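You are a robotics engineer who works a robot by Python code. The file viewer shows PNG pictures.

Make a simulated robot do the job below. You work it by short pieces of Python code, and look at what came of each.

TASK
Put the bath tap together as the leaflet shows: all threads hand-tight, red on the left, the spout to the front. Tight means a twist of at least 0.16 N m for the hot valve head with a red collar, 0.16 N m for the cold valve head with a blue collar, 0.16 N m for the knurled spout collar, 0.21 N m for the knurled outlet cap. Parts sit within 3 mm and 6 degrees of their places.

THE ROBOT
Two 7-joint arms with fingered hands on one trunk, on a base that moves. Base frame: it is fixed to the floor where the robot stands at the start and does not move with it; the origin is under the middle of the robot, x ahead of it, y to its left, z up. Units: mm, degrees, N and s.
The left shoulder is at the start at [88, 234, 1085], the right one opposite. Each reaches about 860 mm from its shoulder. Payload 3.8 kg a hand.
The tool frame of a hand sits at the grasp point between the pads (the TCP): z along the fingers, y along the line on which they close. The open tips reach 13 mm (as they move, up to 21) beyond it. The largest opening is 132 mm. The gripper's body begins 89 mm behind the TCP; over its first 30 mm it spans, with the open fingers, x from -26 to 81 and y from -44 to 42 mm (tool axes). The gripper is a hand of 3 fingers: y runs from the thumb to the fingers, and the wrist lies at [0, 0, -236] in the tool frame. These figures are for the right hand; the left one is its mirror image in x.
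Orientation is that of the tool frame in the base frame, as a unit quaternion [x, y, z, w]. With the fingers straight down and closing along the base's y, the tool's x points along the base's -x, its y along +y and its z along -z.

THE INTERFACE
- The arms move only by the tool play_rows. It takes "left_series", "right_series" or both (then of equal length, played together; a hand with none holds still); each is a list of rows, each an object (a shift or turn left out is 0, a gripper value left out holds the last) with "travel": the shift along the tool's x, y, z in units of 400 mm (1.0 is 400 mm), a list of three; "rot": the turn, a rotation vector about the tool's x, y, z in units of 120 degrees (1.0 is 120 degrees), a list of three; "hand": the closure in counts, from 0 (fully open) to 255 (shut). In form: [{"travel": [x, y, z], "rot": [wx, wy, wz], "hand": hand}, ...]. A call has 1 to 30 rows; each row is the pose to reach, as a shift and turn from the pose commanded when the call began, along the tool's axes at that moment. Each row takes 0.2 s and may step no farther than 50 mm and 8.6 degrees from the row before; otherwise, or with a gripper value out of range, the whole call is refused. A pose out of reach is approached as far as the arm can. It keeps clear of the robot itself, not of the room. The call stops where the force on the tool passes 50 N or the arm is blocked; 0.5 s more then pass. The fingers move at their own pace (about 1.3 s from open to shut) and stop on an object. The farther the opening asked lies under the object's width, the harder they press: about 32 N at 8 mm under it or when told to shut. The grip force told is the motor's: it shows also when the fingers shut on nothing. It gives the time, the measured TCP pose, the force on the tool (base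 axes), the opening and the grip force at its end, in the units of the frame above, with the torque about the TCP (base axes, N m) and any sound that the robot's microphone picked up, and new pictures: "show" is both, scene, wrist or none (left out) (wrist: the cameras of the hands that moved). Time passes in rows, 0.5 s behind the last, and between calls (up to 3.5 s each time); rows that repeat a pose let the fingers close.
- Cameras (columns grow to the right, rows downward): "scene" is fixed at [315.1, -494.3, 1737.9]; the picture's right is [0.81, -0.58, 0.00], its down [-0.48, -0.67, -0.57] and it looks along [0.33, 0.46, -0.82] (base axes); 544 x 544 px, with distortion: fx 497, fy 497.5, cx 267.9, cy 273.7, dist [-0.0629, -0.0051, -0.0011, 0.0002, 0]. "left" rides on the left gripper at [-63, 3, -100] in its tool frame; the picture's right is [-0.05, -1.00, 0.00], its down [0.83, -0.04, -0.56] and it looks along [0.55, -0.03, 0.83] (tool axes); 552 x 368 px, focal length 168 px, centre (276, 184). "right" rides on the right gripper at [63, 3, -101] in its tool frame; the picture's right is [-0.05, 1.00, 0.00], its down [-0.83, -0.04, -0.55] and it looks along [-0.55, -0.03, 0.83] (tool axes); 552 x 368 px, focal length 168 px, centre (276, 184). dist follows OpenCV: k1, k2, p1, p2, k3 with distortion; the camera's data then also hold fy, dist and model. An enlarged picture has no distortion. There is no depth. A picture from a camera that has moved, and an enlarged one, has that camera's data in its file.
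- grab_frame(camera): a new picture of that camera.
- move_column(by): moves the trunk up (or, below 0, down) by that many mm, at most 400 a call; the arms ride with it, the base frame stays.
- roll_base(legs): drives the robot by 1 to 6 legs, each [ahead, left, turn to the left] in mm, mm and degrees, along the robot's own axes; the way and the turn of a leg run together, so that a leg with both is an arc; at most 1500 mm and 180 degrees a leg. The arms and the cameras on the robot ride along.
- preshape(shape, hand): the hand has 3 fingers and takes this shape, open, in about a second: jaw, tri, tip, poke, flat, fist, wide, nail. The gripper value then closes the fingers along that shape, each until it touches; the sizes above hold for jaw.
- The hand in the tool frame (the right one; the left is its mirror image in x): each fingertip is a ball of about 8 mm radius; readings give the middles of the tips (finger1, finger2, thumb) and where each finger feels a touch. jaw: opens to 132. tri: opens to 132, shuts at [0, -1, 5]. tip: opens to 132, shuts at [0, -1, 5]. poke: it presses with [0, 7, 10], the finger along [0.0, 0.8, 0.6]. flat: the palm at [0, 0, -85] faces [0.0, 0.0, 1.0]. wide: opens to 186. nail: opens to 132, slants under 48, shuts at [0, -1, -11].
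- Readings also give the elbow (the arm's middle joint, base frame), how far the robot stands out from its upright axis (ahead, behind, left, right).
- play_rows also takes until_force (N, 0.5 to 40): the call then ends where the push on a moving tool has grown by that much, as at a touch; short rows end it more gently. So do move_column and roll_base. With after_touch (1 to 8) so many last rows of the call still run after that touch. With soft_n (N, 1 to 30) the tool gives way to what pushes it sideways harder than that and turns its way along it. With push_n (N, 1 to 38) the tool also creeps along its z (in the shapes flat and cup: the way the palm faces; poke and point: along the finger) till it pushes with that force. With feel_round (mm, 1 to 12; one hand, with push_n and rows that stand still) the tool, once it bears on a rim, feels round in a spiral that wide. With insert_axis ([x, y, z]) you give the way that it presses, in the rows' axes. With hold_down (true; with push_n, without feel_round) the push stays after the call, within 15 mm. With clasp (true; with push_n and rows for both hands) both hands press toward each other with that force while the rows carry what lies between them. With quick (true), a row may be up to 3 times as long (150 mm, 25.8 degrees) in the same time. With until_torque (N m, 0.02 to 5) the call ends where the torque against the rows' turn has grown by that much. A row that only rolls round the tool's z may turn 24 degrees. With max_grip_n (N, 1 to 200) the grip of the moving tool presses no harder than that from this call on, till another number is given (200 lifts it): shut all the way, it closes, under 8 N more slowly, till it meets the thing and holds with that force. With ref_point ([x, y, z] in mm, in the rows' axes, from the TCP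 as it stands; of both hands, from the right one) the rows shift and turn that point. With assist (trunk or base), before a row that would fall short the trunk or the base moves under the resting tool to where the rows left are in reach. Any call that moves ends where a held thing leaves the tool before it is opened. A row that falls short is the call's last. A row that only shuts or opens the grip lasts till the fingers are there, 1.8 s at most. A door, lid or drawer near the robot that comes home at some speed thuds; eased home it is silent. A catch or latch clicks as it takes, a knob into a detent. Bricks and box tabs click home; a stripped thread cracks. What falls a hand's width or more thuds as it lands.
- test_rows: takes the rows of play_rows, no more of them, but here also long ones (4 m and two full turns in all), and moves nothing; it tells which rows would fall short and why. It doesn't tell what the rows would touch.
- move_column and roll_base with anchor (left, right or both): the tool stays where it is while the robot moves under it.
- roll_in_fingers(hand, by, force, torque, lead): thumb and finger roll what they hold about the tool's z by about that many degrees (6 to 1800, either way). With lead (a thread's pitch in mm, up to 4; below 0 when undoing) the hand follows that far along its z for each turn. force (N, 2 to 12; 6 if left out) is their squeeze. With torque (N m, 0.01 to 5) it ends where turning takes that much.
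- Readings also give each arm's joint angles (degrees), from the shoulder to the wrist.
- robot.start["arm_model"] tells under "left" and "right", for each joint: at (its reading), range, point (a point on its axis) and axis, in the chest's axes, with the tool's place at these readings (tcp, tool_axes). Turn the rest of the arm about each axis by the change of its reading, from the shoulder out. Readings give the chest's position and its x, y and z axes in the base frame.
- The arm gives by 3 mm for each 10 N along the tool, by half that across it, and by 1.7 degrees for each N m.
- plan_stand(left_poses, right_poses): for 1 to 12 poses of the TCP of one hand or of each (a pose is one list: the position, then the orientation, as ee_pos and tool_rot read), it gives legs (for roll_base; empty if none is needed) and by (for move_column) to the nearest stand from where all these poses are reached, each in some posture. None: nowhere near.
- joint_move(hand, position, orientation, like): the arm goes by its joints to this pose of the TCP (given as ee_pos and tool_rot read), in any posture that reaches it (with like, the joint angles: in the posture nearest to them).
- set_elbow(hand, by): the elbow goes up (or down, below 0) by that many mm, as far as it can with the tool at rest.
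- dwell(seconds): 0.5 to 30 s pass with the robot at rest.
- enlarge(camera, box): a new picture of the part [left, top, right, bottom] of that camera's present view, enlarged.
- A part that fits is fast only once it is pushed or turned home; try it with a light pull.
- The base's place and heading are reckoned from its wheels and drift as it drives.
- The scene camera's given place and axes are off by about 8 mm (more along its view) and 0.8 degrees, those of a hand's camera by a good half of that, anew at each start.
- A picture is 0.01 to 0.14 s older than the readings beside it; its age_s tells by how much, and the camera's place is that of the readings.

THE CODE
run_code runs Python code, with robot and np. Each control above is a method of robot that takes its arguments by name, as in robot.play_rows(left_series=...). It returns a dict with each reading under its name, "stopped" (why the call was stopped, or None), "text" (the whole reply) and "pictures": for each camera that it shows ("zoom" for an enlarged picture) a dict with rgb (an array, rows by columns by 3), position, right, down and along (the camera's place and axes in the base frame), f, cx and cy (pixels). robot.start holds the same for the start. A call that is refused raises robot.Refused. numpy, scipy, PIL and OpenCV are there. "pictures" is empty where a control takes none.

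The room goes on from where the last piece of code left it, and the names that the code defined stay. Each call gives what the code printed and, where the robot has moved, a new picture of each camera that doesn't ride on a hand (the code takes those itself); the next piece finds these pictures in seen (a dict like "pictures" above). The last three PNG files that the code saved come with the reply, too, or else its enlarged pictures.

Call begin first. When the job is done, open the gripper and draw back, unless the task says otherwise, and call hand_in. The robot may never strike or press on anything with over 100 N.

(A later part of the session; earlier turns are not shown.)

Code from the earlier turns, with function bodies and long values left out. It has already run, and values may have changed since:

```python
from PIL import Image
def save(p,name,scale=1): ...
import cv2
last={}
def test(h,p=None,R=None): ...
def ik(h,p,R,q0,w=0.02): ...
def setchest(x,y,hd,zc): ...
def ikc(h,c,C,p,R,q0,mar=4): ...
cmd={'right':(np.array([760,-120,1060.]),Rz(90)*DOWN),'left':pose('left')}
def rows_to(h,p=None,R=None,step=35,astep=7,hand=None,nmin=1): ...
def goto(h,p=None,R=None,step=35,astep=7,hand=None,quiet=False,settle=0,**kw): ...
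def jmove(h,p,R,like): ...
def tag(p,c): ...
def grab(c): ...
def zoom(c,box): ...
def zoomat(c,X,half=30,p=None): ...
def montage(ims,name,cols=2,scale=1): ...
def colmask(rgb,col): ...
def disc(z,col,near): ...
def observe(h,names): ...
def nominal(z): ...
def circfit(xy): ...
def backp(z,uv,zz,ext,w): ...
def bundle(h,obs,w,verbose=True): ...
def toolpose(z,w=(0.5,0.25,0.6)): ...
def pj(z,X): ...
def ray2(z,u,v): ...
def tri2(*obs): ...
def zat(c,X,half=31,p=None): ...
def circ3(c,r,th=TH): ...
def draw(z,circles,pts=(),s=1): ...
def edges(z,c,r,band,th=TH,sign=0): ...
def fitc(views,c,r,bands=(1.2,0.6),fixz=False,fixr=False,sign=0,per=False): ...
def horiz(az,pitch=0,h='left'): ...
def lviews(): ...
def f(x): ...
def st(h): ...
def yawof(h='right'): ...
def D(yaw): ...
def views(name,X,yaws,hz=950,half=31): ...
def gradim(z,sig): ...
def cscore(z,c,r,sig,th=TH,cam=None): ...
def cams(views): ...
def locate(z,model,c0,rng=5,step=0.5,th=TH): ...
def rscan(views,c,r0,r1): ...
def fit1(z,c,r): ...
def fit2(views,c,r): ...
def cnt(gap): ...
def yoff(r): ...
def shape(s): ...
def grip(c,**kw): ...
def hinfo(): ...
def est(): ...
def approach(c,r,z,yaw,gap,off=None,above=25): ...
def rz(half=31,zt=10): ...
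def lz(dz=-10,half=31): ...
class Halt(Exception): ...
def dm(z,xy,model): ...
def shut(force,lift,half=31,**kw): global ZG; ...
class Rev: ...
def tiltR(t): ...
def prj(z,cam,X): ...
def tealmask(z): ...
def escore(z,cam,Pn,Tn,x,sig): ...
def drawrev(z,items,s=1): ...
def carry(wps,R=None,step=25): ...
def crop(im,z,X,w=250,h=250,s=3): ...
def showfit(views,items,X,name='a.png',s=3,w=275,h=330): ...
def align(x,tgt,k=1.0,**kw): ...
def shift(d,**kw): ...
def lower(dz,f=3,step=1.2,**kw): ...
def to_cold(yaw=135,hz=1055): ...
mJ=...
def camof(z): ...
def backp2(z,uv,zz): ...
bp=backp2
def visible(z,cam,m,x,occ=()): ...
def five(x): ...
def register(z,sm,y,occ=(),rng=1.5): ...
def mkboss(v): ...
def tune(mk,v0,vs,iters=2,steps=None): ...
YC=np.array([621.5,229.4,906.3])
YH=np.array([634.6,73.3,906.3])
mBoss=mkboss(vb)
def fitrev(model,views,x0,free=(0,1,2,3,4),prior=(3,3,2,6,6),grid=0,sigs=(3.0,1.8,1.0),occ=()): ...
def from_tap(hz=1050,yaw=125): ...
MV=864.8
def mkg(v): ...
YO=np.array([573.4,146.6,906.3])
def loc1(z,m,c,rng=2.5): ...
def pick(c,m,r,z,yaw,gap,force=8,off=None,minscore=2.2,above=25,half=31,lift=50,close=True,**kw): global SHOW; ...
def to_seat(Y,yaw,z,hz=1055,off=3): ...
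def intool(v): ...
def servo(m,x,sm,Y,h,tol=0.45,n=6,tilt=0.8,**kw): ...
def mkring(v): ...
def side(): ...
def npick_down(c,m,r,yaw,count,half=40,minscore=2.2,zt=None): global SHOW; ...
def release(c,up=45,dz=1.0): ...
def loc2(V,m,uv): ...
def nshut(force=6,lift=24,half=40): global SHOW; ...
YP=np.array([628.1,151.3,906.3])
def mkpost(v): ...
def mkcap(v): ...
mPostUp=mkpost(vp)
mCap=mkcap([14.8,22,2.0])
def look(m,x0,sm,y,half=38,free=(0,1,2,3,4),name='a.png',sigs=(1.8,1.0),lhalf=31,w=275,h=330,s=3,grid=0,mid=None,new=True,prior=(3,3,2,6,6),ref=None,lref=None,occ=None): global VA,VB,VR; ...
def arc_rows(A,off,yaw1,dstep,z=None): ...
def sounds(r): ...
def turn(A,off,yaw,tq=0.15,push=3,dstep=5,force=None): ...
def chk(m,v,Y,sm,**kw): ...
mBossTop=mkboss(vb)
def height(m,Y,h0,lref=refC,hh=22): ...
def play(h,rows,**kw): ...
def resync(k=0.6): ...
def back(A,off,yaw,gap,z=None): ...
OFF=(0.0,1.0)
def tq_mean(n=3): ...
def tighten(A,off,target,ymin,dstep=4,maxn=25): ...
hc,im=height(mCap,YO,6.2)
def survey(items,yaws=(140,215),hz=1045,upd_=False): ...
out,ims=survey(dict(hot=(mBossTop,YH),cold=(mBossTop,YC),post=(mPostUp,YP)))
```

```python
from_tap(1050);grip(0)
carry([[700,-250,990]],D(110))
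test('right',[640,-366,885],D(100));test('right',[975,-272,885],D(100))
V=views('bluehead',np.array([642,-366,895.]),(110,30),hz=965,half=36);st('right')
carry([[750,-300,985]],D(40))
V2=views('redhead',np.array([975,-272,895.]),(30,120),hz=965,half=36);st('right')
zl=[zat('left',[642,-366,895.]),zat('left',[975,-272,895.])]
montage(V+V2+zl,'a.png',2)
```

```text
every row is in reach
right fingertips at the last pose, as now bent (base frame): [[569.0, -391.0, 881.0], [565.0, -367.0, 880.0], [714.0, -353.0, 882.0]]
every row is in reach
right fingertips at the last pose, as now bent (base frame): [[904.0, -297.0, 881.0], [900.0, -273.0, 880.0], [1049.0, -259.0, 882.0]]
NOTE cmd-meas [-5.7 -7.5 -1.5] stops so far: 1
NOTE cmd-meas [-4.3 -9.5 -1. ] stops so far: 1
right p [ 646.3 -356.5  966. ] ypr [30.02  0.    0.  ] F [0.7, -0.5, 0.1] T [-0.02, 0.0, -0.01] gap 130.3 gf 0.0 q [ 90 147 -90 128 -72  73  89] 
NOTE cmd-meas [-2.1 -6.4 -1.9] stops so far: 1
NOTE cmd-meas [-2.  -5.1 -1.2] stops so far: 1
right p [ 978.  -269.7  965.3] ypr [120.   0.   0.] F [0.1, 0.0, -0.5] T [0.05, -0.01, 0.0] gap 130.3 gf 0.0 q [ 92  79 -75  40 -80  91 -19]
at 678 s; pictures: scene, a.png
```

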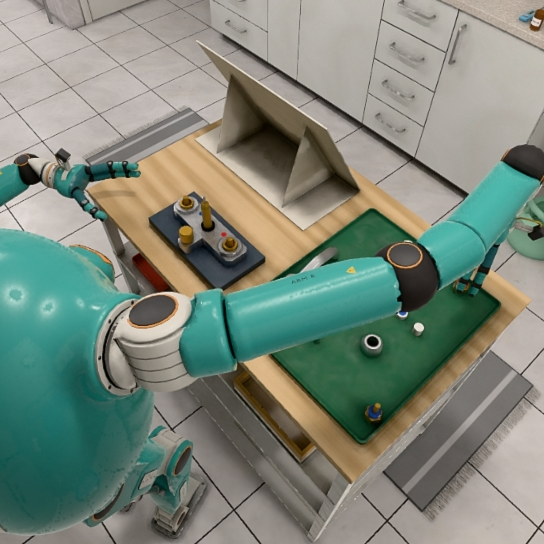

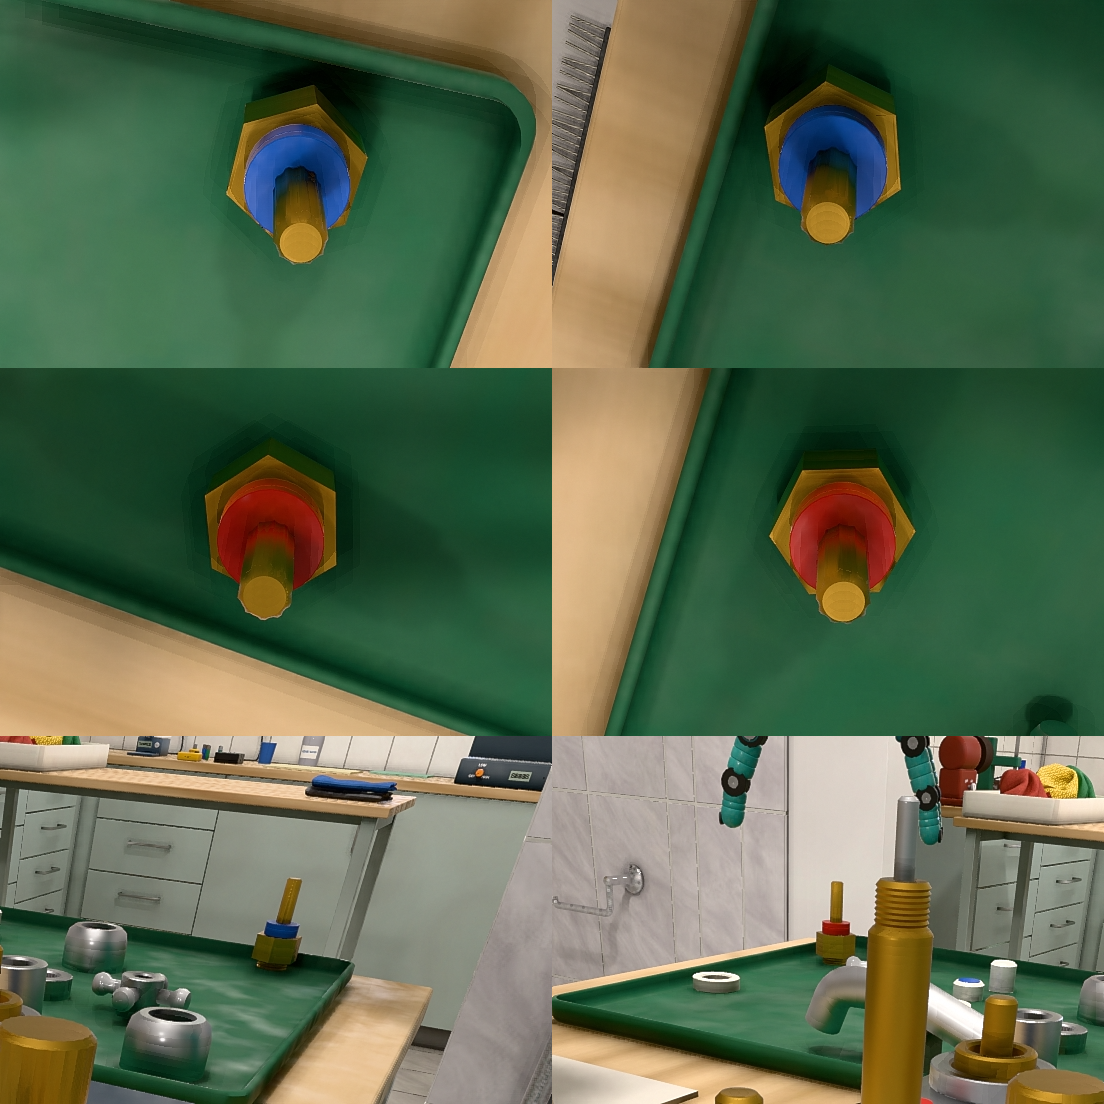

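```python
print(resync(1.0))
for z in V+V2:
    z['loaded']=True;z.pop('cam0',None)
for nm,W,a,b,ca,cb in(('blue',V,(301,243),(275,223),(298,188),(281,170)),('red',V2,(264,229),(292,233),(270,171),(291,177))):
    t,e=tri2((W[0],*a),(W[1],*b));c1=fit2(W,t,3.7);print(nm,'top',c1)
    t,e=tri2((W[0],*ca),(W[1],*cb));c2=fit2(W,t,11);print(nm,'collar',t,c2)
for u,v in((205,127),(269,86),(335,121),(335,200)): print(bp(V2[0],[[u,v]],888))
print(tri2((V2[0],269,86),(V2[1],363,163)),tri2((V2[0],205,127),(V2[1],326,101)))
lr=zl[1];im=cv2.resize(lr['rgb'],None,fx=5,fy=5,interpolation=cv2.INTER_CUBIC)
X=np.r_[c2[0][:2],MV]
for h in range(0,71,5):
    for r in(-20,20):
        u,v=(pj(lr,X+[0.8*r,0.6*r,h])[0]+.5)*5-.5;cv2.circle(im,(int(u),int(v)),2,(255,0,255),-1)
    if h%10==0: cv2.putText(im,str(h),(int(u)-40,int(v)),0,0.6,(255,0,255),2)
Image.fromarray(im[650:1250,1150:1700]).save('a.png')
```

```text
[2.   2.3  0.52]
blue top (array([ 640.4 , -364.06,  922.96]), 3.76, [0.18, 0.18], [4.5, 4.8])
blue collar [ 640.08 -364.1   894.96] (array([ 640.7 , -364.3 ,  893.04]), 11.35, [0.32, 0.32], [3.0, 3.5])
red top (array([ 974.79, -273.39,  922.6 ]), 3.93, [0.05, 0.05], [3.7, 5.0])
red collar [ 974.28 -273.27  892.64] (array([ 974.33, -273.09,  894.81]), 11.07, [0.19, 0.19], [2.8, 2.5])
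[[ 973.58 -288.76  888.  ]]
[[ 960.22 -280.7   888.  ]]
[[ 960.18 -265.7   888.  ]]
[[ 974.91 -257.68  888.  ]]
(array([ 960.79, -280.57,  885.44]), [0.06, 0.06]) (array([ 974.19, -288.64,  886.1 ]), [0.07, 0.07])
at 678 s; pictures: a.png
```

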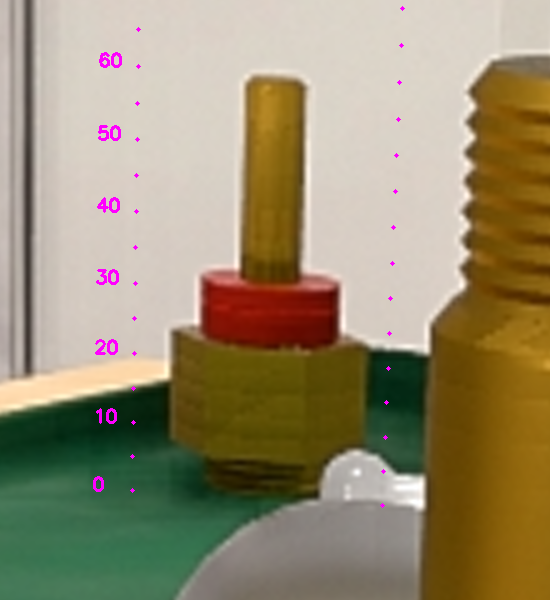

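```python
def mkhead(v):
    rs,hs,hh,rc,hcol,rp,H=v
    return Rev([(0,rs),(hs,rs),(hs+.01,14.3),(hh,14.3),(hh+.01,rc),(hcol,rc),(hcol+.01,rp),(H-1,rp),(H,3.8)],
      circles=[(0.3,rs),(hh,rc),(hcol-.4,rc),(H,3.8)],lines=[(0.5,hs,rs),(hh,hcol,rc),(hcol,H-1,rp)])
RH=np.array([974.5,-273.2,MV]);BH=np.array([640.5,-364.1,MV])
vh=tune(mkhead,[9.7,6,21.5,11,30,4.6,58],[(z,RH) for z in V2]+[(z,BH) for z in V],3);mHead=mkhead(vh)
montage([drawrev(z,[(mHead,RH)]) for z in V2]+[drawrev(z,[(mHead,BH)]) for z in V],'b.png',2)
for nm,z,uv,C in(('blue',V[0],[(316,102),(367,158),(243,122),(227,193)],BH),):
    for q in bp(z,uv,886): print(np.degrees(np.arctan2(q[1]-C[1],q[0]-C[0]))%60,np.linalg.norm(q[:2]-C[:2]))
goto('right',[974,-273,975],D(148.6),quiet=True);grip(cnt(38))
pick(RH,mHead,13.5,885,148.6,38,force=12,off=0.7,minscore=1.8,above=55,half=40,lift=60)
```

```text
[ 9.1  5.4 21.9 11.  30.2  4.8 57.8] 3.66564848754472
[ 8.9  5.2 21.9 11.  30.2  4.9 57.8] 3.7277477347272407
[ 8.7  5.  21.8 11.  30.2  4.9 57.8] 3.7314609606355145
32.209328593623056 15.624000429086928
30.33528411135663 15.59124156635897
31.890059819790395 15.578088459276504
32.67845657208861 15.270364054771138
 hover [0.31 0.03] 3.2
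 down [0.12 0.07] 3.2 in tool [ 0.69  0.44 20.51]
right p [ 975.1 -273.   885.3] ypr [148.68  -0.03  -0.11] F [0.2, 0.8, 0.5] T [0.03, 0.01, -0.01] gap 23.0 gf 8.0 q [ 82  78 -73  42 -78  82 -46] 
  tips [[12.1, 20.7, 4.6], [-12.1, 18.0, 4.8], [-0.1, -19.2, 4.4]] touch ['right_touch: [[10.0, 14.1, 4.9], [-6.0, 13.8, 4.8], [-0.5, -11.9, 3.6]]'] gap 23.0 gf 8.0
  tips [[12.3, 19.5, 5.4], [-11.9, 17.2, 4.4], [-0.1, -19.2, 4.4]] touch ['right_touch: [[10.1, 14.4, 5.7], [-7.6, 13.9, 5.2], [-0.3, -13.0, 3.9]]'] gap 21.7 gf 11.7
at 690 s; pictures: scene, b.png, a.png
```

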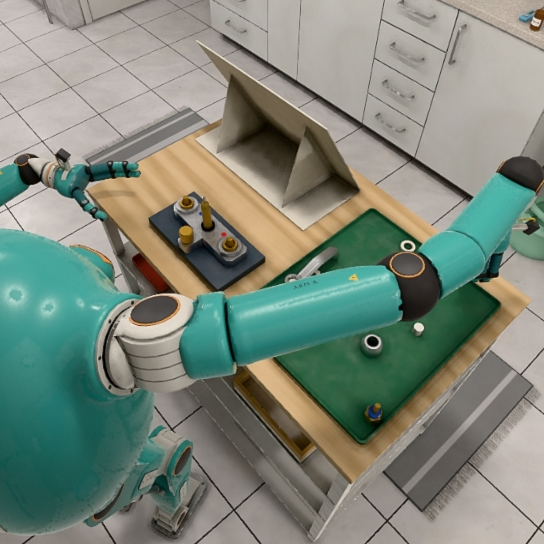

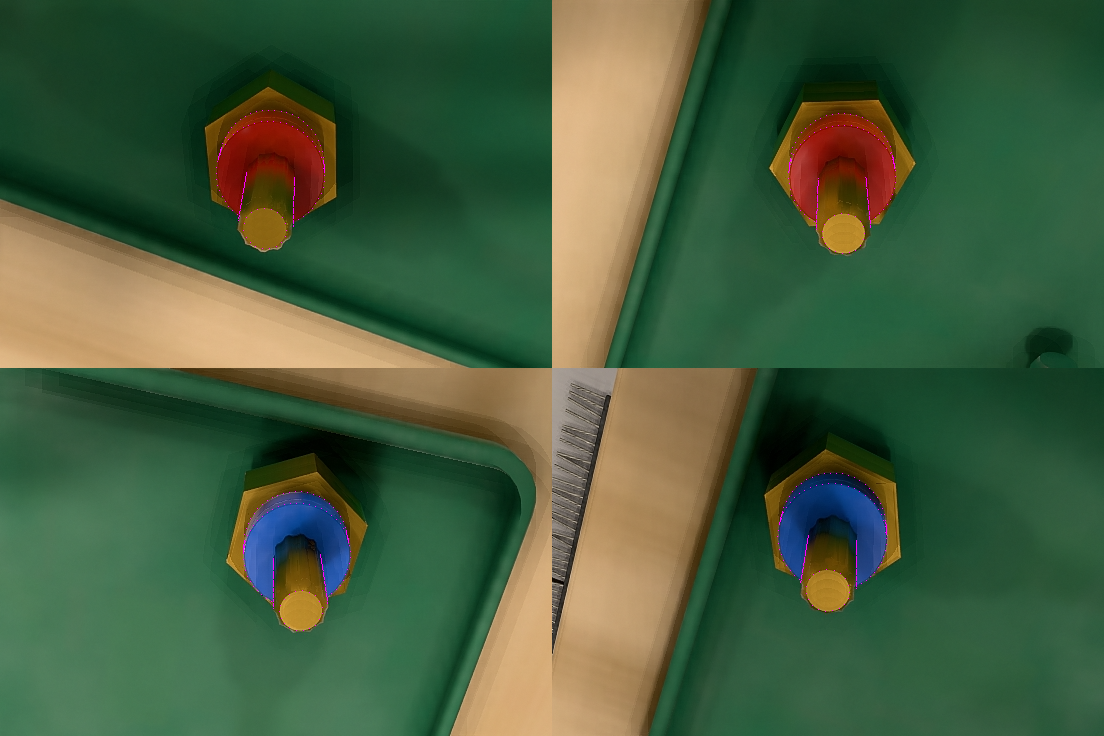

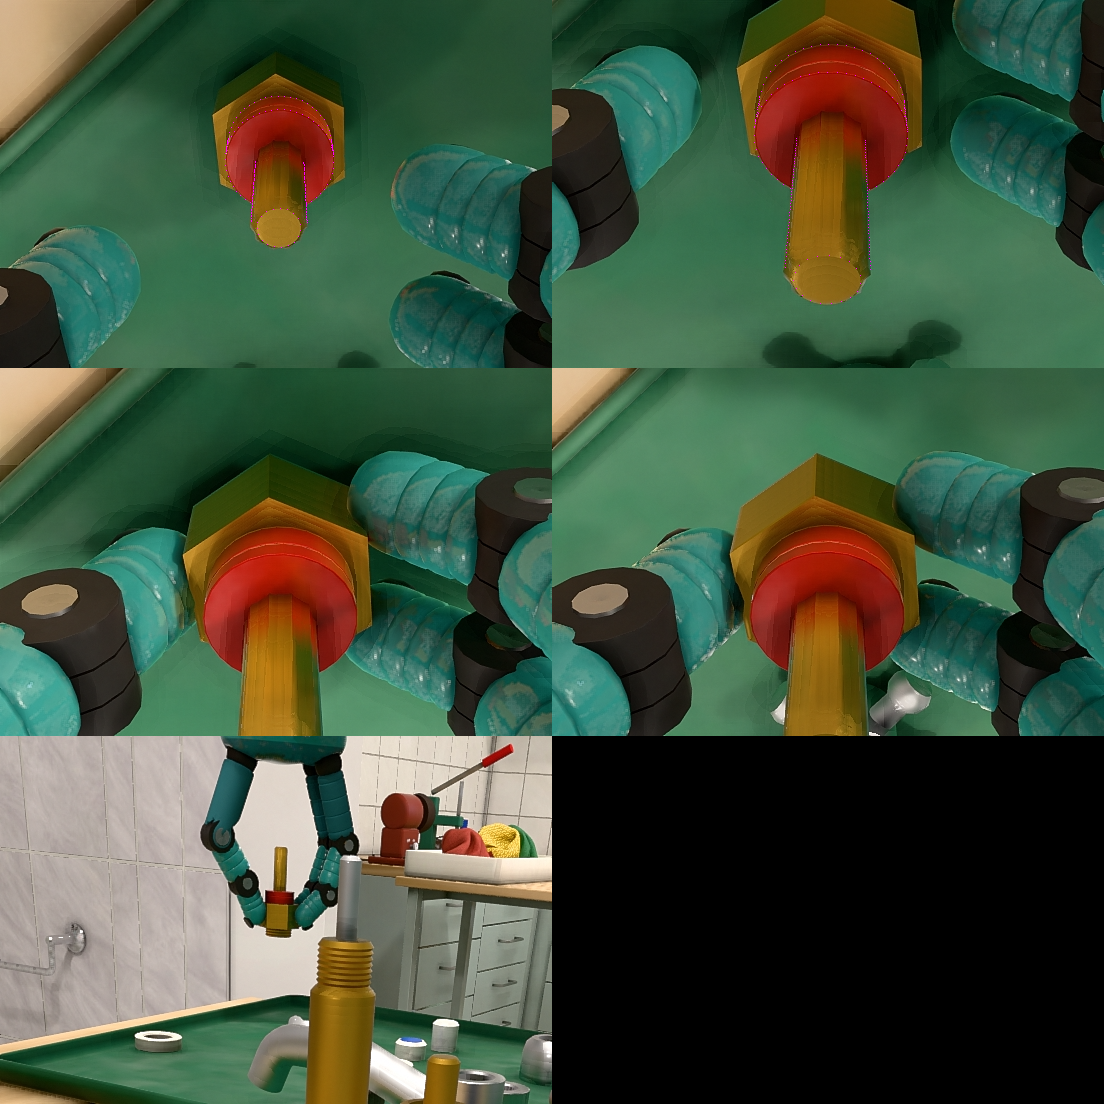

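```python
class Multi:
    def __init__(s,parts):
        s.parts=[(m,np.array(o,float)) for m,o in parts];s.o=parts[0][0].o
    def inside(s,Q):
        r=np.zeros(Q.shape[:-1],bool)
        for m,o in s.parts: r|=m.inside(Q-o)
        return r
    def pts(s,camloc):
        Pn=[];Tn=[]
        for m,o in s.parts:
            if not m.circles and not m.lines: continue
            a,b=m.pts(camloc-o);Pn.append(a+o);Tn.append(b)
        Pn=np.vstack(Pn);Tn=np.vstack(Tn);dv=camloc-Pn;dv/=np.linalg.norm(dv,axis=1)[:,None]
        vis=~s.inside(Pn[:,None]+dv[:,None]*np.arange(0.7,70,0.7)[None,:,None]).any(1)
        return Pn[vis],Tn[vis]
mHead=mkhead([9.7,6,21.8,11,30.2,4.8,57.8])
carry([[960,-273,1000]],D(125))
to_seat(YH,125,975,hz=1030,off=0.5)
mRingO=mkring([24,16.2,8,0.5,1.0]);mRingO.circles=mRingO.circles[1:3]
def seatfit(Y):
    mid=Y+[0,0,10];a=zat('right',mid,38);b=zat('left',mid)
    occ=[(mHead,intool([0.5,0.5,20.3])),(mJ,Y-[0,0,1])]
    print([register(z,mBossTop,Y,occ) for z in(a,b)])
    xr,s=fitrev(mRingO,[a,b],Y-[0,0,.5],free=(0,1,2),sigs=(1.5,1),occ=occ+[(mBoss,Y)]);print('ring',xr[:3]-Y,s)
    mJt=Rev(mJ.o.tolist(),circles=[(30.4,5.75),(31.5,4.6)],lines=[(16,30.4,5.75)])
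    xj,s=fitrev(mJt,[a,b],Y-[0,0,1],free=(0,1,2),sigs=(1.5,1),occ=occ[:1]);print('jumper',xj[:3]-Y,s)
    M=Multi([(mBossTop,[0,0,0]),(mRingO,xr[:3]-Y),(mJt,xj[:3]-Y)])
    showfit([a,b],[(M,Y)],mid,'b.png',2);return M
mSH=seatfit(YH)
x=look(mHead,intool([0.5,0.5,20.3]),mSH,YH,half=70,lhalf=45,s=2,mid=YH+[0,0,55],sigs=(3,1.8,1),h=368)
```

```text
right p [634.8  73.9 974.9] ypr [124.82   0.06   0.36] F [0.0, 0.0, -1.2] T [-0.01, -0.02, 0.0] gap 21.8 gf 12.5 q [105  66 -74 121 -79  88  73] 
  tips [[12.3, 19.5, 5.4], [-12.4, 17.1, 3.9], [-0.1, -19.2, 4.4]] touch ['right_touch: [[9.9, 14.2, 4.8], [-6.1, 14.2, 3.8], [-0.1, -13.1, 4.4]]'] gap 21.8 gf 12.5
[(array([-0.93,  0.38]), np.float64(3.5)), (array([-0.71,  0.55]), np.float64(3.1))]
ring [-0.19  0.67 -0.68] [3.6, 3.2]
jumper [ 0.83 -1.07 -0.62] [2.2, 4.0]
part [634.45  72.23 953.8   -0.24  -0.24] [3.1, 4.5] in tool [ 0.96  0.33 21.18] | reg [([-0.93, 0.33], 3.2), ([-0.69, 0.6], 3.2)] | d [-0.15 -1.07 47.5 ]
at 700 s; pictures: scene, b.png, a.png
```

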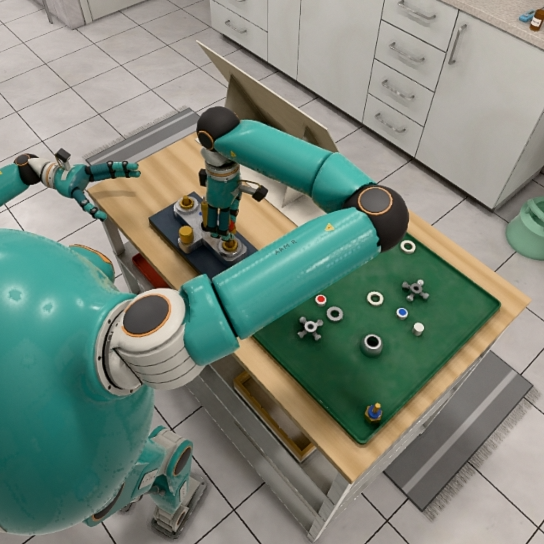

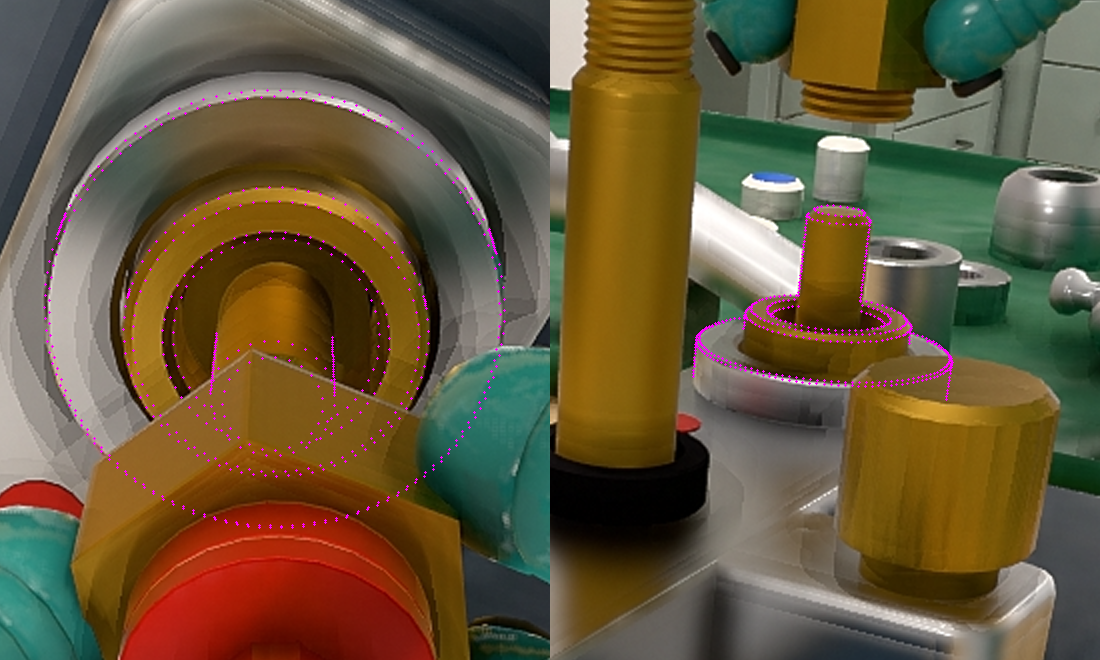

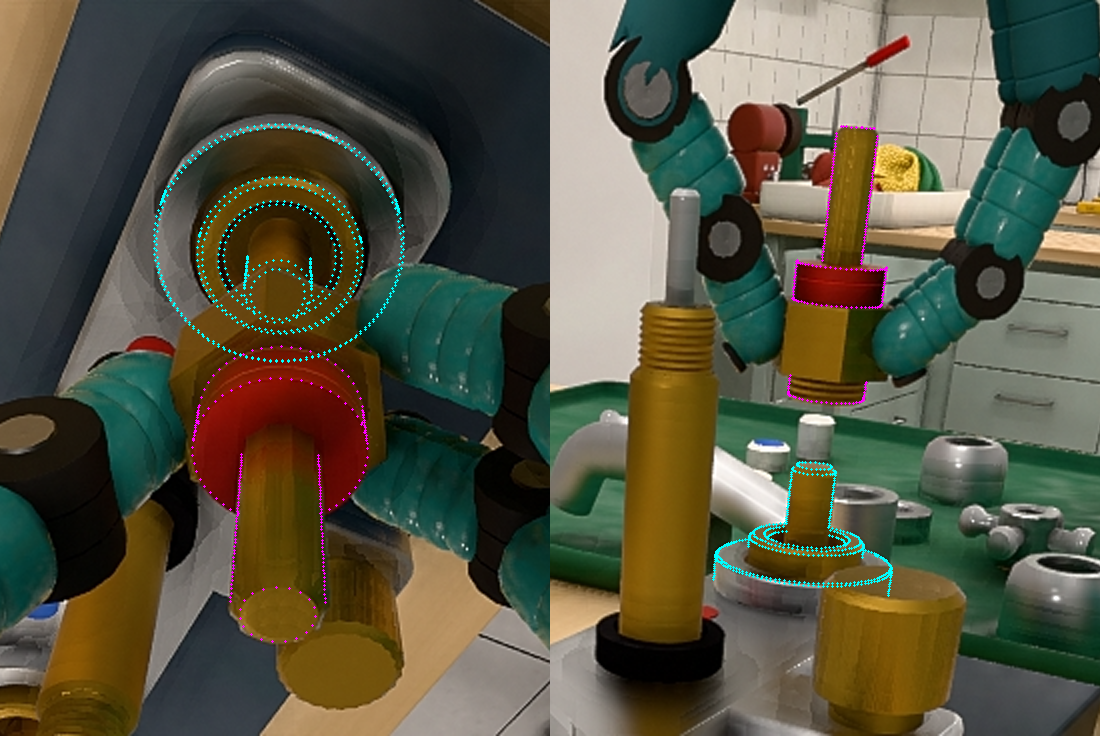

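```python
kwh=dict(half=70,lhalf=45,s=2,h=368)
x=servo(mHead,x,mSH,YH,34,tol=0.6,n=4,mid=YH+[0,0,45],name='b.png',**kwh)
lower(18.5,3,step=1.2)
x=look(mHead,intool([0.96,0.33,21.1]),mSH,YH,mid=YH+[0,0,35],sigs=(3,1.8,1),**kwh)
```

```text
Traceback (most recent call last):
  File "code103", line 3, in <module>
    x=servo(mHead,x,mSH,YH,34,tol=0.6,n=4,mid=YH+[0,0,45],name='b.png',**kwh)
TypeError: servo() got multiple values for argument 'h'
at 700 s; pictures: none, as the robot has not moved
```

```python
def servo(m,x,sm,Y,hh,tol=0.45,n=6,tilt=0.8,**kw):
    t=np.r_[Y[:2],Y[2]+hh]
    for i in range(n):
        k=tilt if np.linalg.norm(x[3:5])>1.2 and i<2 else 0
        g=1.0 if i==0 else 0.65
        tt=x[:3]+g*(t-x[:3])
        r=align(x,tt,k,until_force=3.5)
        if r['stopped']: raise Halt('touch while aligning')
        x=look(m,np.r_[tt,(1-k)*x[3:5]],sm,Y,**kw)
        if np.linalg.norm(x[:2]-Y[:2])<tol: return x
    return x
x=servo(mHead,x,mSH,YH,34,tol=0.6,n=4,mid=YH+[0,0,45],name='b.png',**kwh)
lower(18.5,3,step=1.2)
x=look(mHead,intool([0.96,0.33,21.1]),mSH,YH,mid=YH+[0,0,35],sigs=(3,1.8,1),**kwh)
```

```text
part [634.4   73.17 939.87   0.34  -1.74] [2.9, 4.2] in tool [ 0.81 -0.18 21.17] | reg [([-0.9, -0.26], 2.8), ([-0.72, 0.53], 3.2)] | d [-0.2  -0.13 33.57]
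right p [634.7  75.2 941.5] ypr [124.82   0.06   0.36] F [0.8, 0.5, 0.2] T [0.04, 0.01, 0.01] gap 21.5 gf 11.4 q [103  65 -77 121 -83  84  73] 
 went down 20.0
  tips [[12.3, 19.5, 5.4], [-12.0, 16.9, 5.3], [0.3, -17.4, 3.9]] touch ['right_touch: [[10.2, 14.2, 4.7], [-6.8, 12.2, 4.8], [-0.1, -12.7, 3.6]]'] gap 21.5 gf 11.4
part [634.34  75.28 920.79   0.39  -1.5 ] [3.0, 3.8] in tool [ 0.41  0.31 21.6 ] | reg [([-0.18, -0.7], 2.7), ([-0.57, 0.52], 2.6)] | d [-0.26  1.98 14.49]
at 705 s; pictures: scene, b.png, a.png
```

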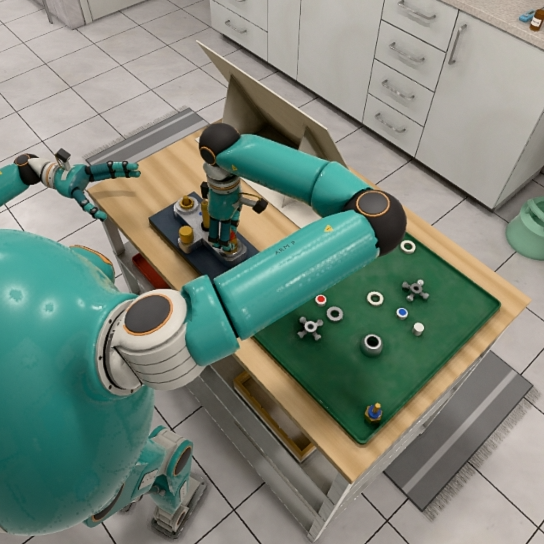

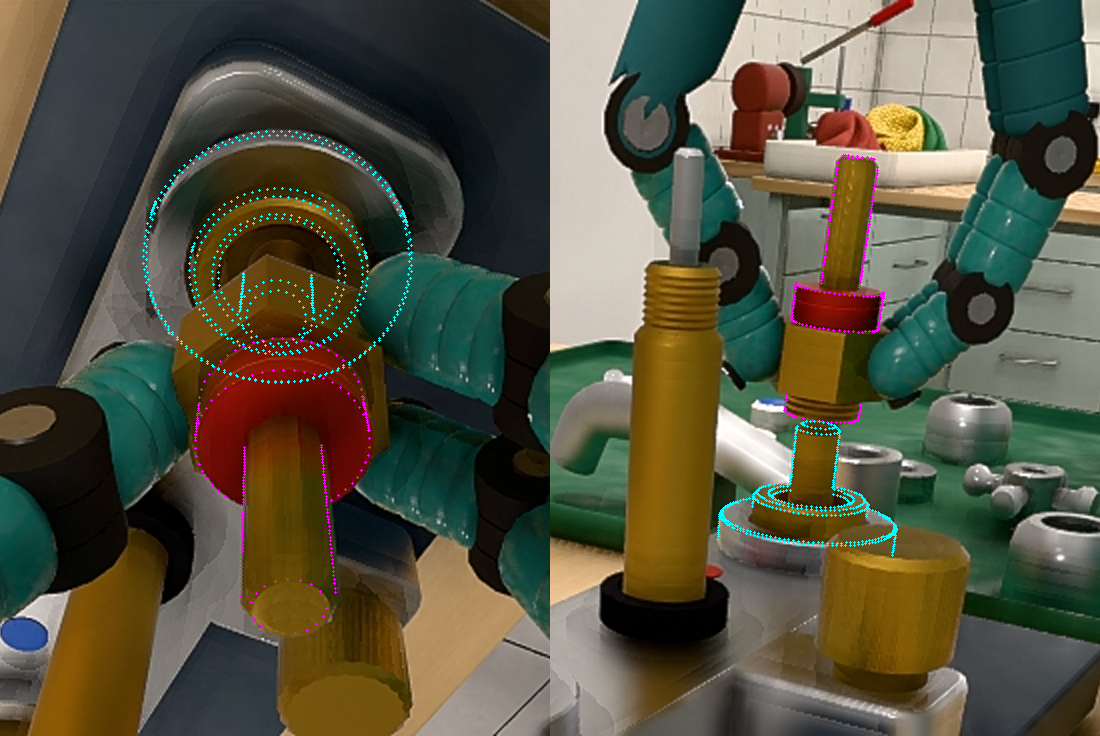

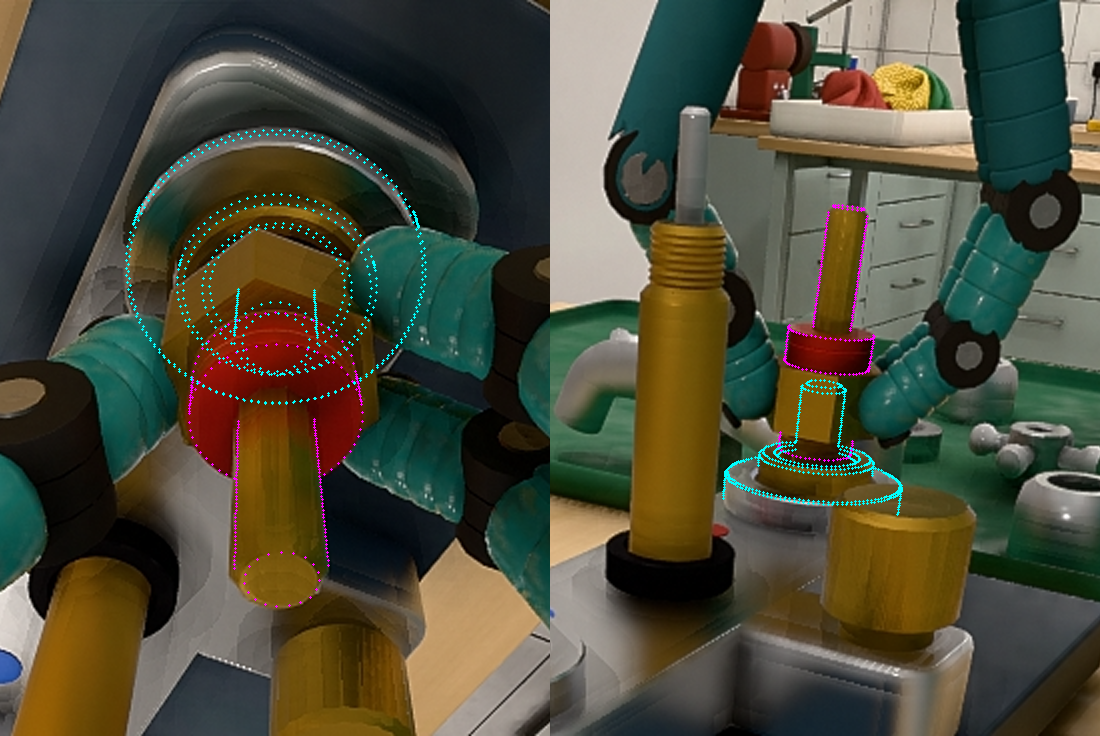

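```python
refP2=(mPostUp,YP,55,70)
x=look(mHead,x,mSH,YH,mid=YH+[0,0,35],sigs=(3,1.8,1),ref=refP2,**kwh)
```

```text
part [634.63  74.   920.48   0.6   -0.88] [3.1, 3.9] in tool [ 0.76  0.31 20.94] | reg [([-0.54, 0.79], 4.2), ([-0.6, 0.56], 2.6)] | d [ 0.03  0.7  14.18]
at 705 s; pictures: a.png
```

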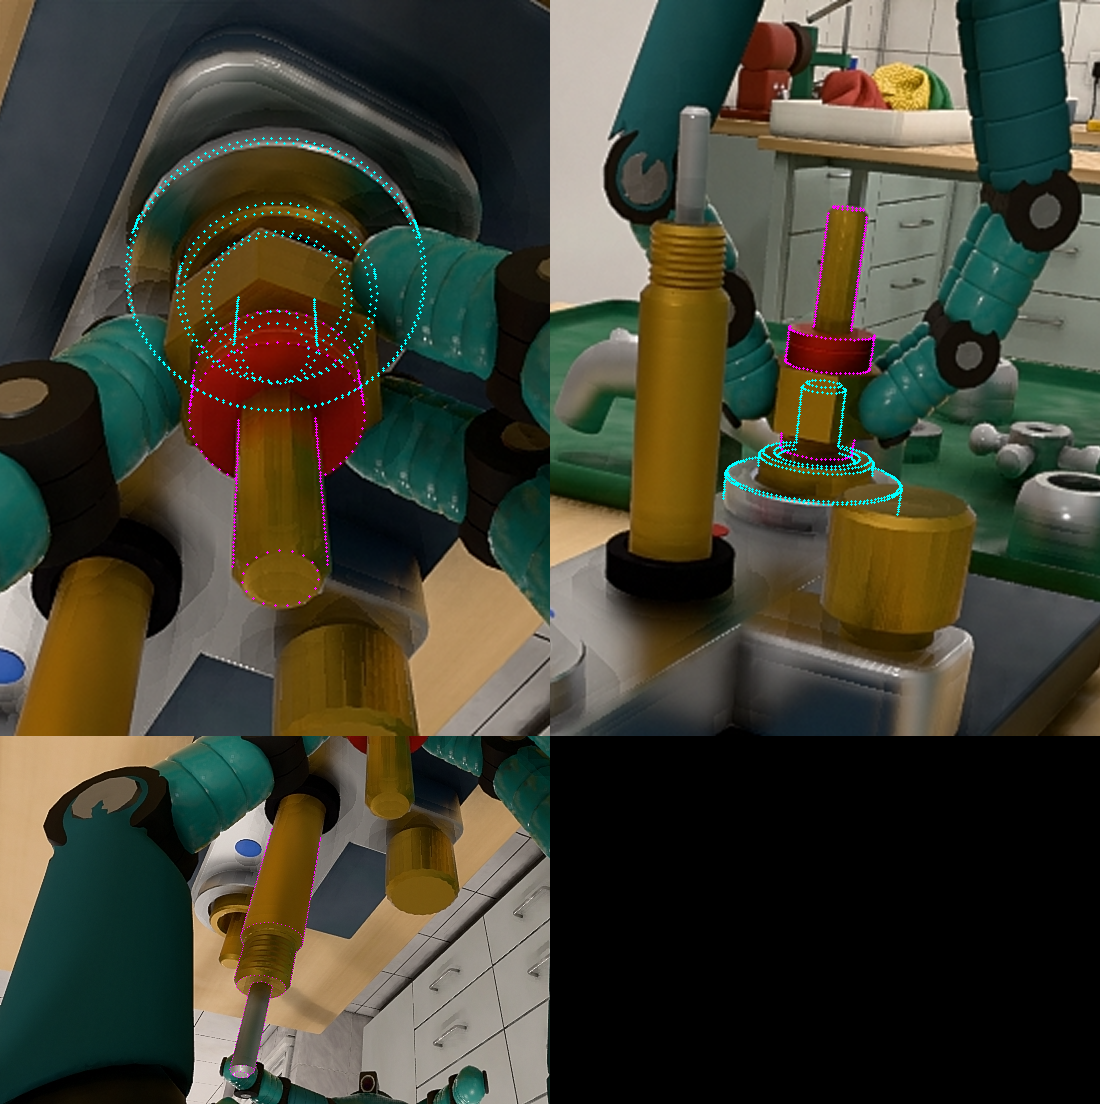

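```python
shift([0,-0.5,0]);lower(8,5,step=0.8)
x=look(mHead,intool([0.76,0.3,21]),mSH,YH,mid=YH+[0,0,35],sigs=(3,1.8,1),ref=refP2,**kwh)
hh,im=height(mHead,YH,x[2]-YH[2],hh=35);save({'rgb':im},'b.png',2)
```

```text
right p [634.8  76.3 940.8] ypr [124.82   0.06   0.36] F [-1.8, 1.4, -0.3] T [-0.03, 0.04, 0.0] gap 21.4 gf 12.2 q [103  65 -77 121 -83  84  73] stopped in row 8 (right hand): the force on the tool changed by as much as was asked; the commanded pose now l
 went down 2.2
  tips [[12.3, 19.5, 5.4], [-12.0, 16.9, 5.3], [-0.9, -19.1, 4.1]] touch ['right_touch: [[10.1, 14.3, 4.6], [-6.7, 13.2, 5.1], [0.9, -11.9, 3.9]]'] gap 21.4 gf 12.2
part [634.27  73.97 919.39  -0.64  -0.27] [3.3, 4.0] in tool [ 1.2   0.46 20.45] | reg [([-1.0, 0.85], 4.2), ([-0.54, 0.49], 2.6)] | d [-0.33  0.67 13.09]
  height 13.51 xy [-0.16 -0.03] 4.1 [-0.38 -0.23]
at 708 s; pictures: scene, a.png, b.png
```

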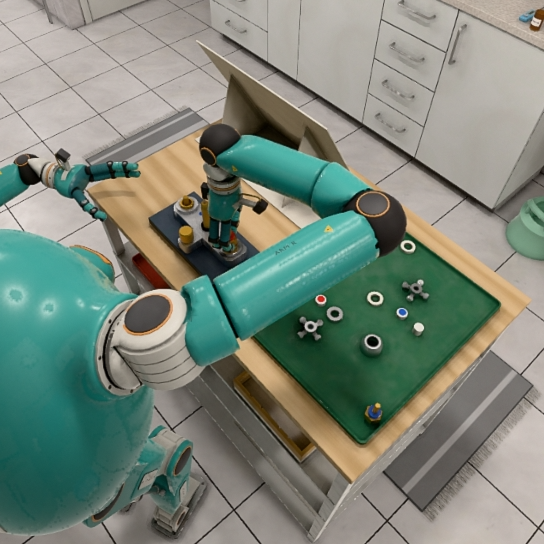

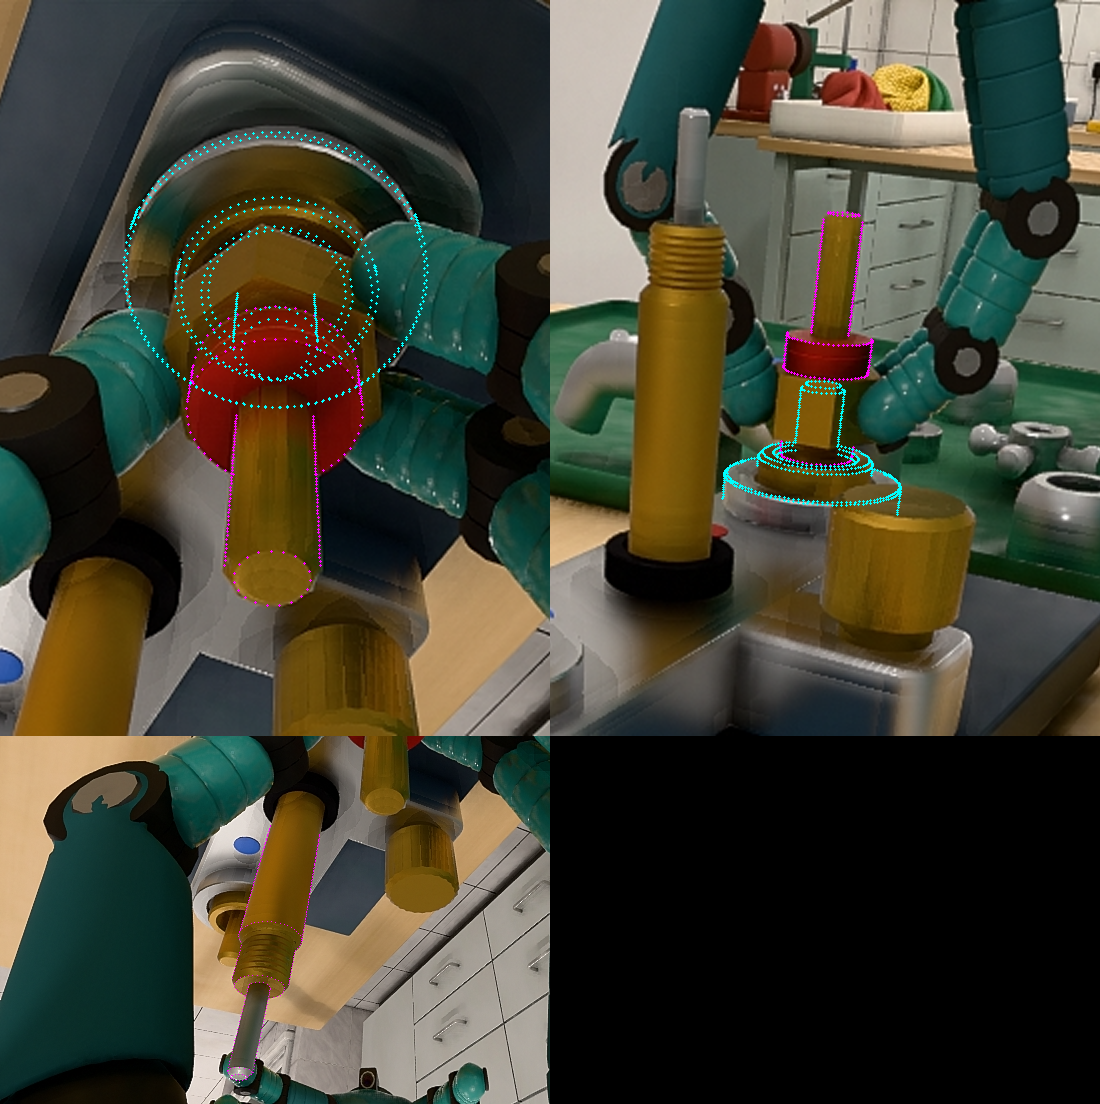

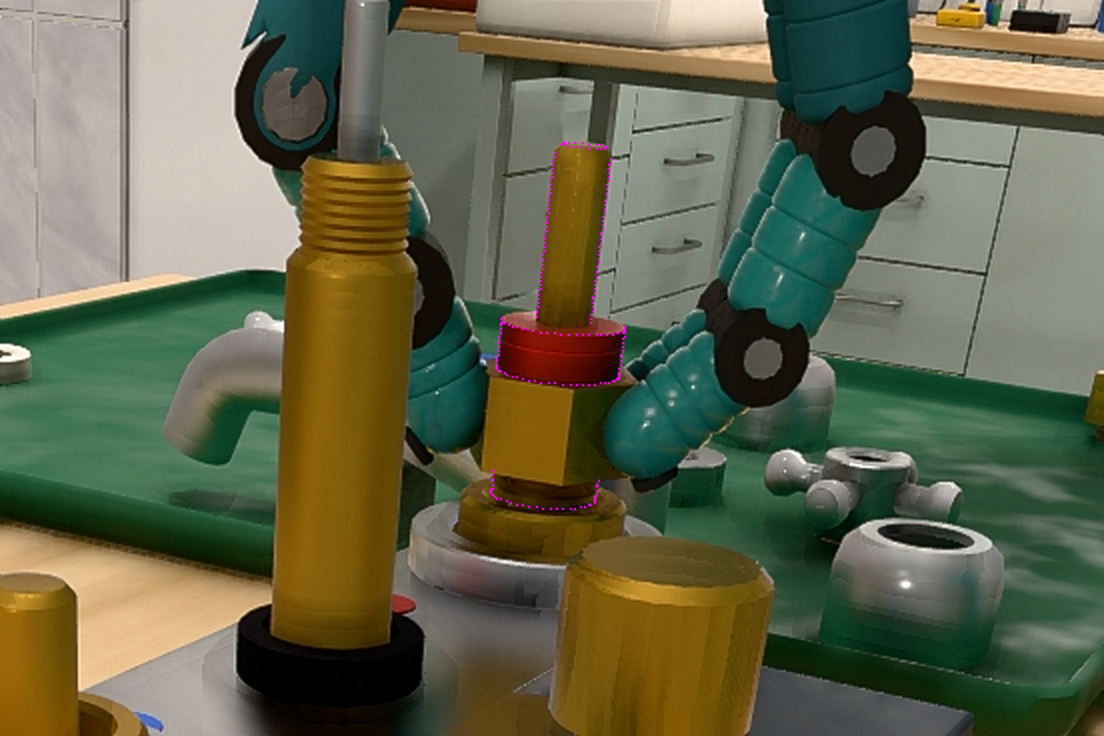

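```python
r=play('right',[{}]*3,push_n=8,feel_round=2);print(r['text'].split('\n')[-2:]);st('right');hinfo()
x=look(mHead,intool([1.0,0.4,20.6]),mSH,YH,mid=YH+[0,0,35],sigs=(3,1.8,1),ref=refP2,**kwh)
hh,im=height(mHead,YH,x[2]-YH[2],hh=35);save({'rgb':im},'a.png',2)
```

```text
['chest axes: [[0.8281, 0.4752, -0.2973], [-0.4978, 0.8673, -0.0003], [0.2578, 0.1482, 0.9548]]', 'stops so far: 1']
right p [634.3  75.2 939.1] ypr [124.82  -0.05  -0.1 ] F [0.4, 1.1, 7.6] T [-0.06, 0.0, -0.03] gap 21.8 gf 12.3 q [102  65 -76 122 -84  85  74] 
  tips [[12.3, 19.5, 5.4], [-12.2, 15.8, 5.2], [-0.1, -19.7, 4.1]] touch ['right_touch: [[10.3, 13.9, 4.8], [-6.9, 11.5, 4.8], [1.0, -11.7, 3.3]]'] gap 21.8 gf 12.3
part [634.47  73.35 919.33  -0.8   -0.27] [3.3, 4.1] in tool [ 1.85  0.67 18.88] | reg [([0.05, -0.33], 4.2), ([-0.45, 0.45], 2.6)] | d [-0.13  0.05 13.03]
  height 13.56 xy [-0.11 -0.07] 4.0 [-0.38 -0.26]
at 725 s; pictures: scene, a.png
```

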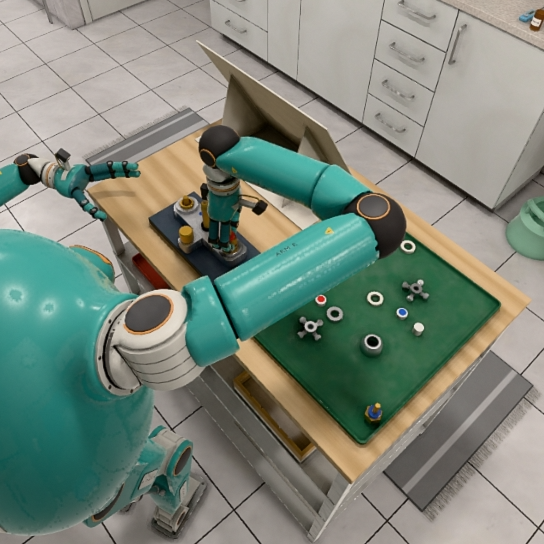

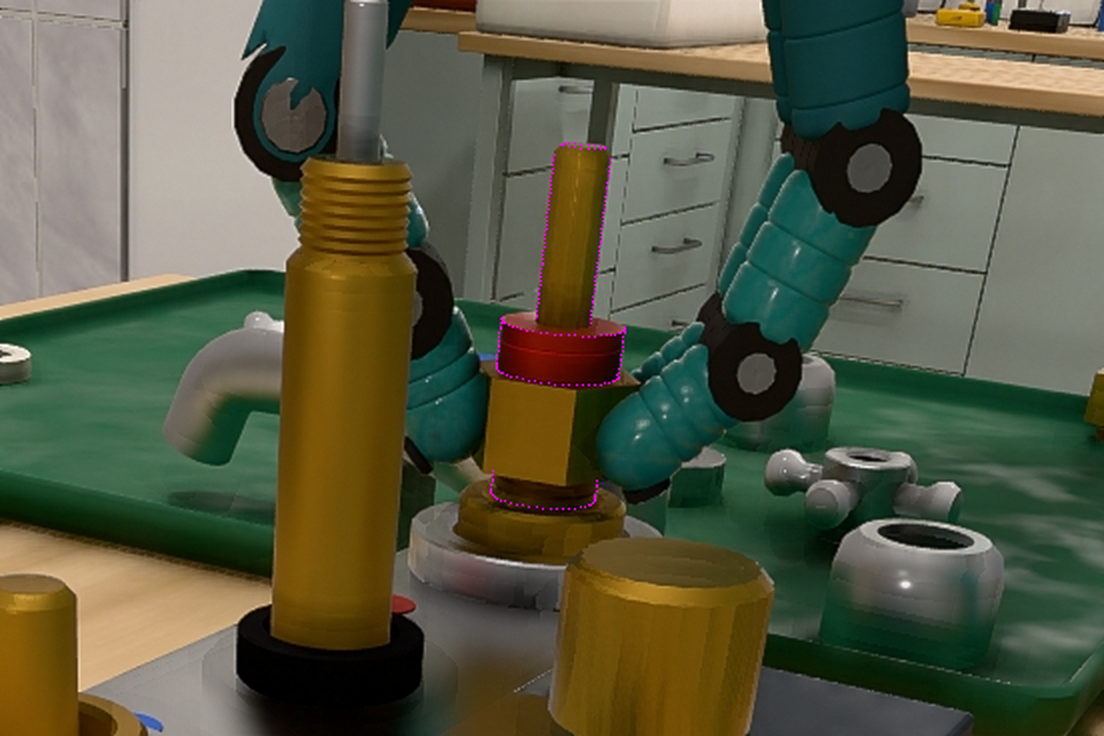

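```python
OFFH=(0.3,0.5)
shift([0,0,1.2],settle=0)
r=turn(YH,OFFH,40,push=3,tq=0.12)
ims=[]
for i in range(2):
    back(YH,OFFH,160,37,z=YH[2]+hh+19.5)
    hh,im=height(mHead,YH,hh,hh=35);ims.append(im)
    r=turn(YH,OFFH,40,force=8,push=2,tq=0.12);hinfo()
    if r['stopped']: break
else:
    back(YH,OFFH,160,37,z=YH[2]+hh+19.5)
    hh,im=height(mHead,YH,hh,hh=35);ims+=[im,rz(45,0)]
montage(ims,'a.png',2)
```

```text
turned 84.8 dz -0.6 | right p [636.5  73.9 938.7] ypr [40.5  -0.32 -0.12] F [2.9, 1.4, 1.8] T [-0.01, -0.02, 0.01] gap 21.9 gf 12.2 q [102  66 -76 122 -84  85 158] 
  height 13.26 xy [-0.16 -0.12] 3.8 [-0.4  -0.25]
 turned 120.0 dz -3.2 | right p [634.8  74.5 936.4] ypr [40.13 -0.23  0.28] F [0.6, 4.1, 1.9] T [0.05, 0.03, 0.01] gap 20.0 gf 7.5 q [ 98  65 -72 122 -85  86 158] 
  tips [[12.6, 16.8, 5.1], [-12.3, 14.7, 5.0], [0.4, -21.2, 4.0]] touch ['right_touch: [[9.9, 11.7, 4.7], [-7.5, 11.3, 5.0], [1.8, -13.5, 3.3]]'] gap 20.0 gf 7.5
  height 12.46 xy [-0.3  -0.07] 4.2 [-0.43 -0.06]
 turned 120.0 dz -0.9 | right p [635.7  74.4 937.5] ypr [39.62  0.07  0.15] F [0.6, 3.3, 2.5] T [0.04, 0.0, 0.07] gap 20.4 gf 8.0 q [ 95  64 -69 121 -86  89 159] 
  tips [[12.5, 17.1, 4.8], [-12.5, 14.9, 5.3], [0.8, -20.9, 3.4]] touch ['right_touch: [[9.9, 10.3, 5.0], [-7.1, 11.3, 4.8], [2.2, -14.9, 3.6]]'] gap 20.4 gf 8.0
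  height 11.97 xy [-0.17 -0.15] 4.1 [-0.44 -0.18]
at 757 s; pictures: scene, a.png
```

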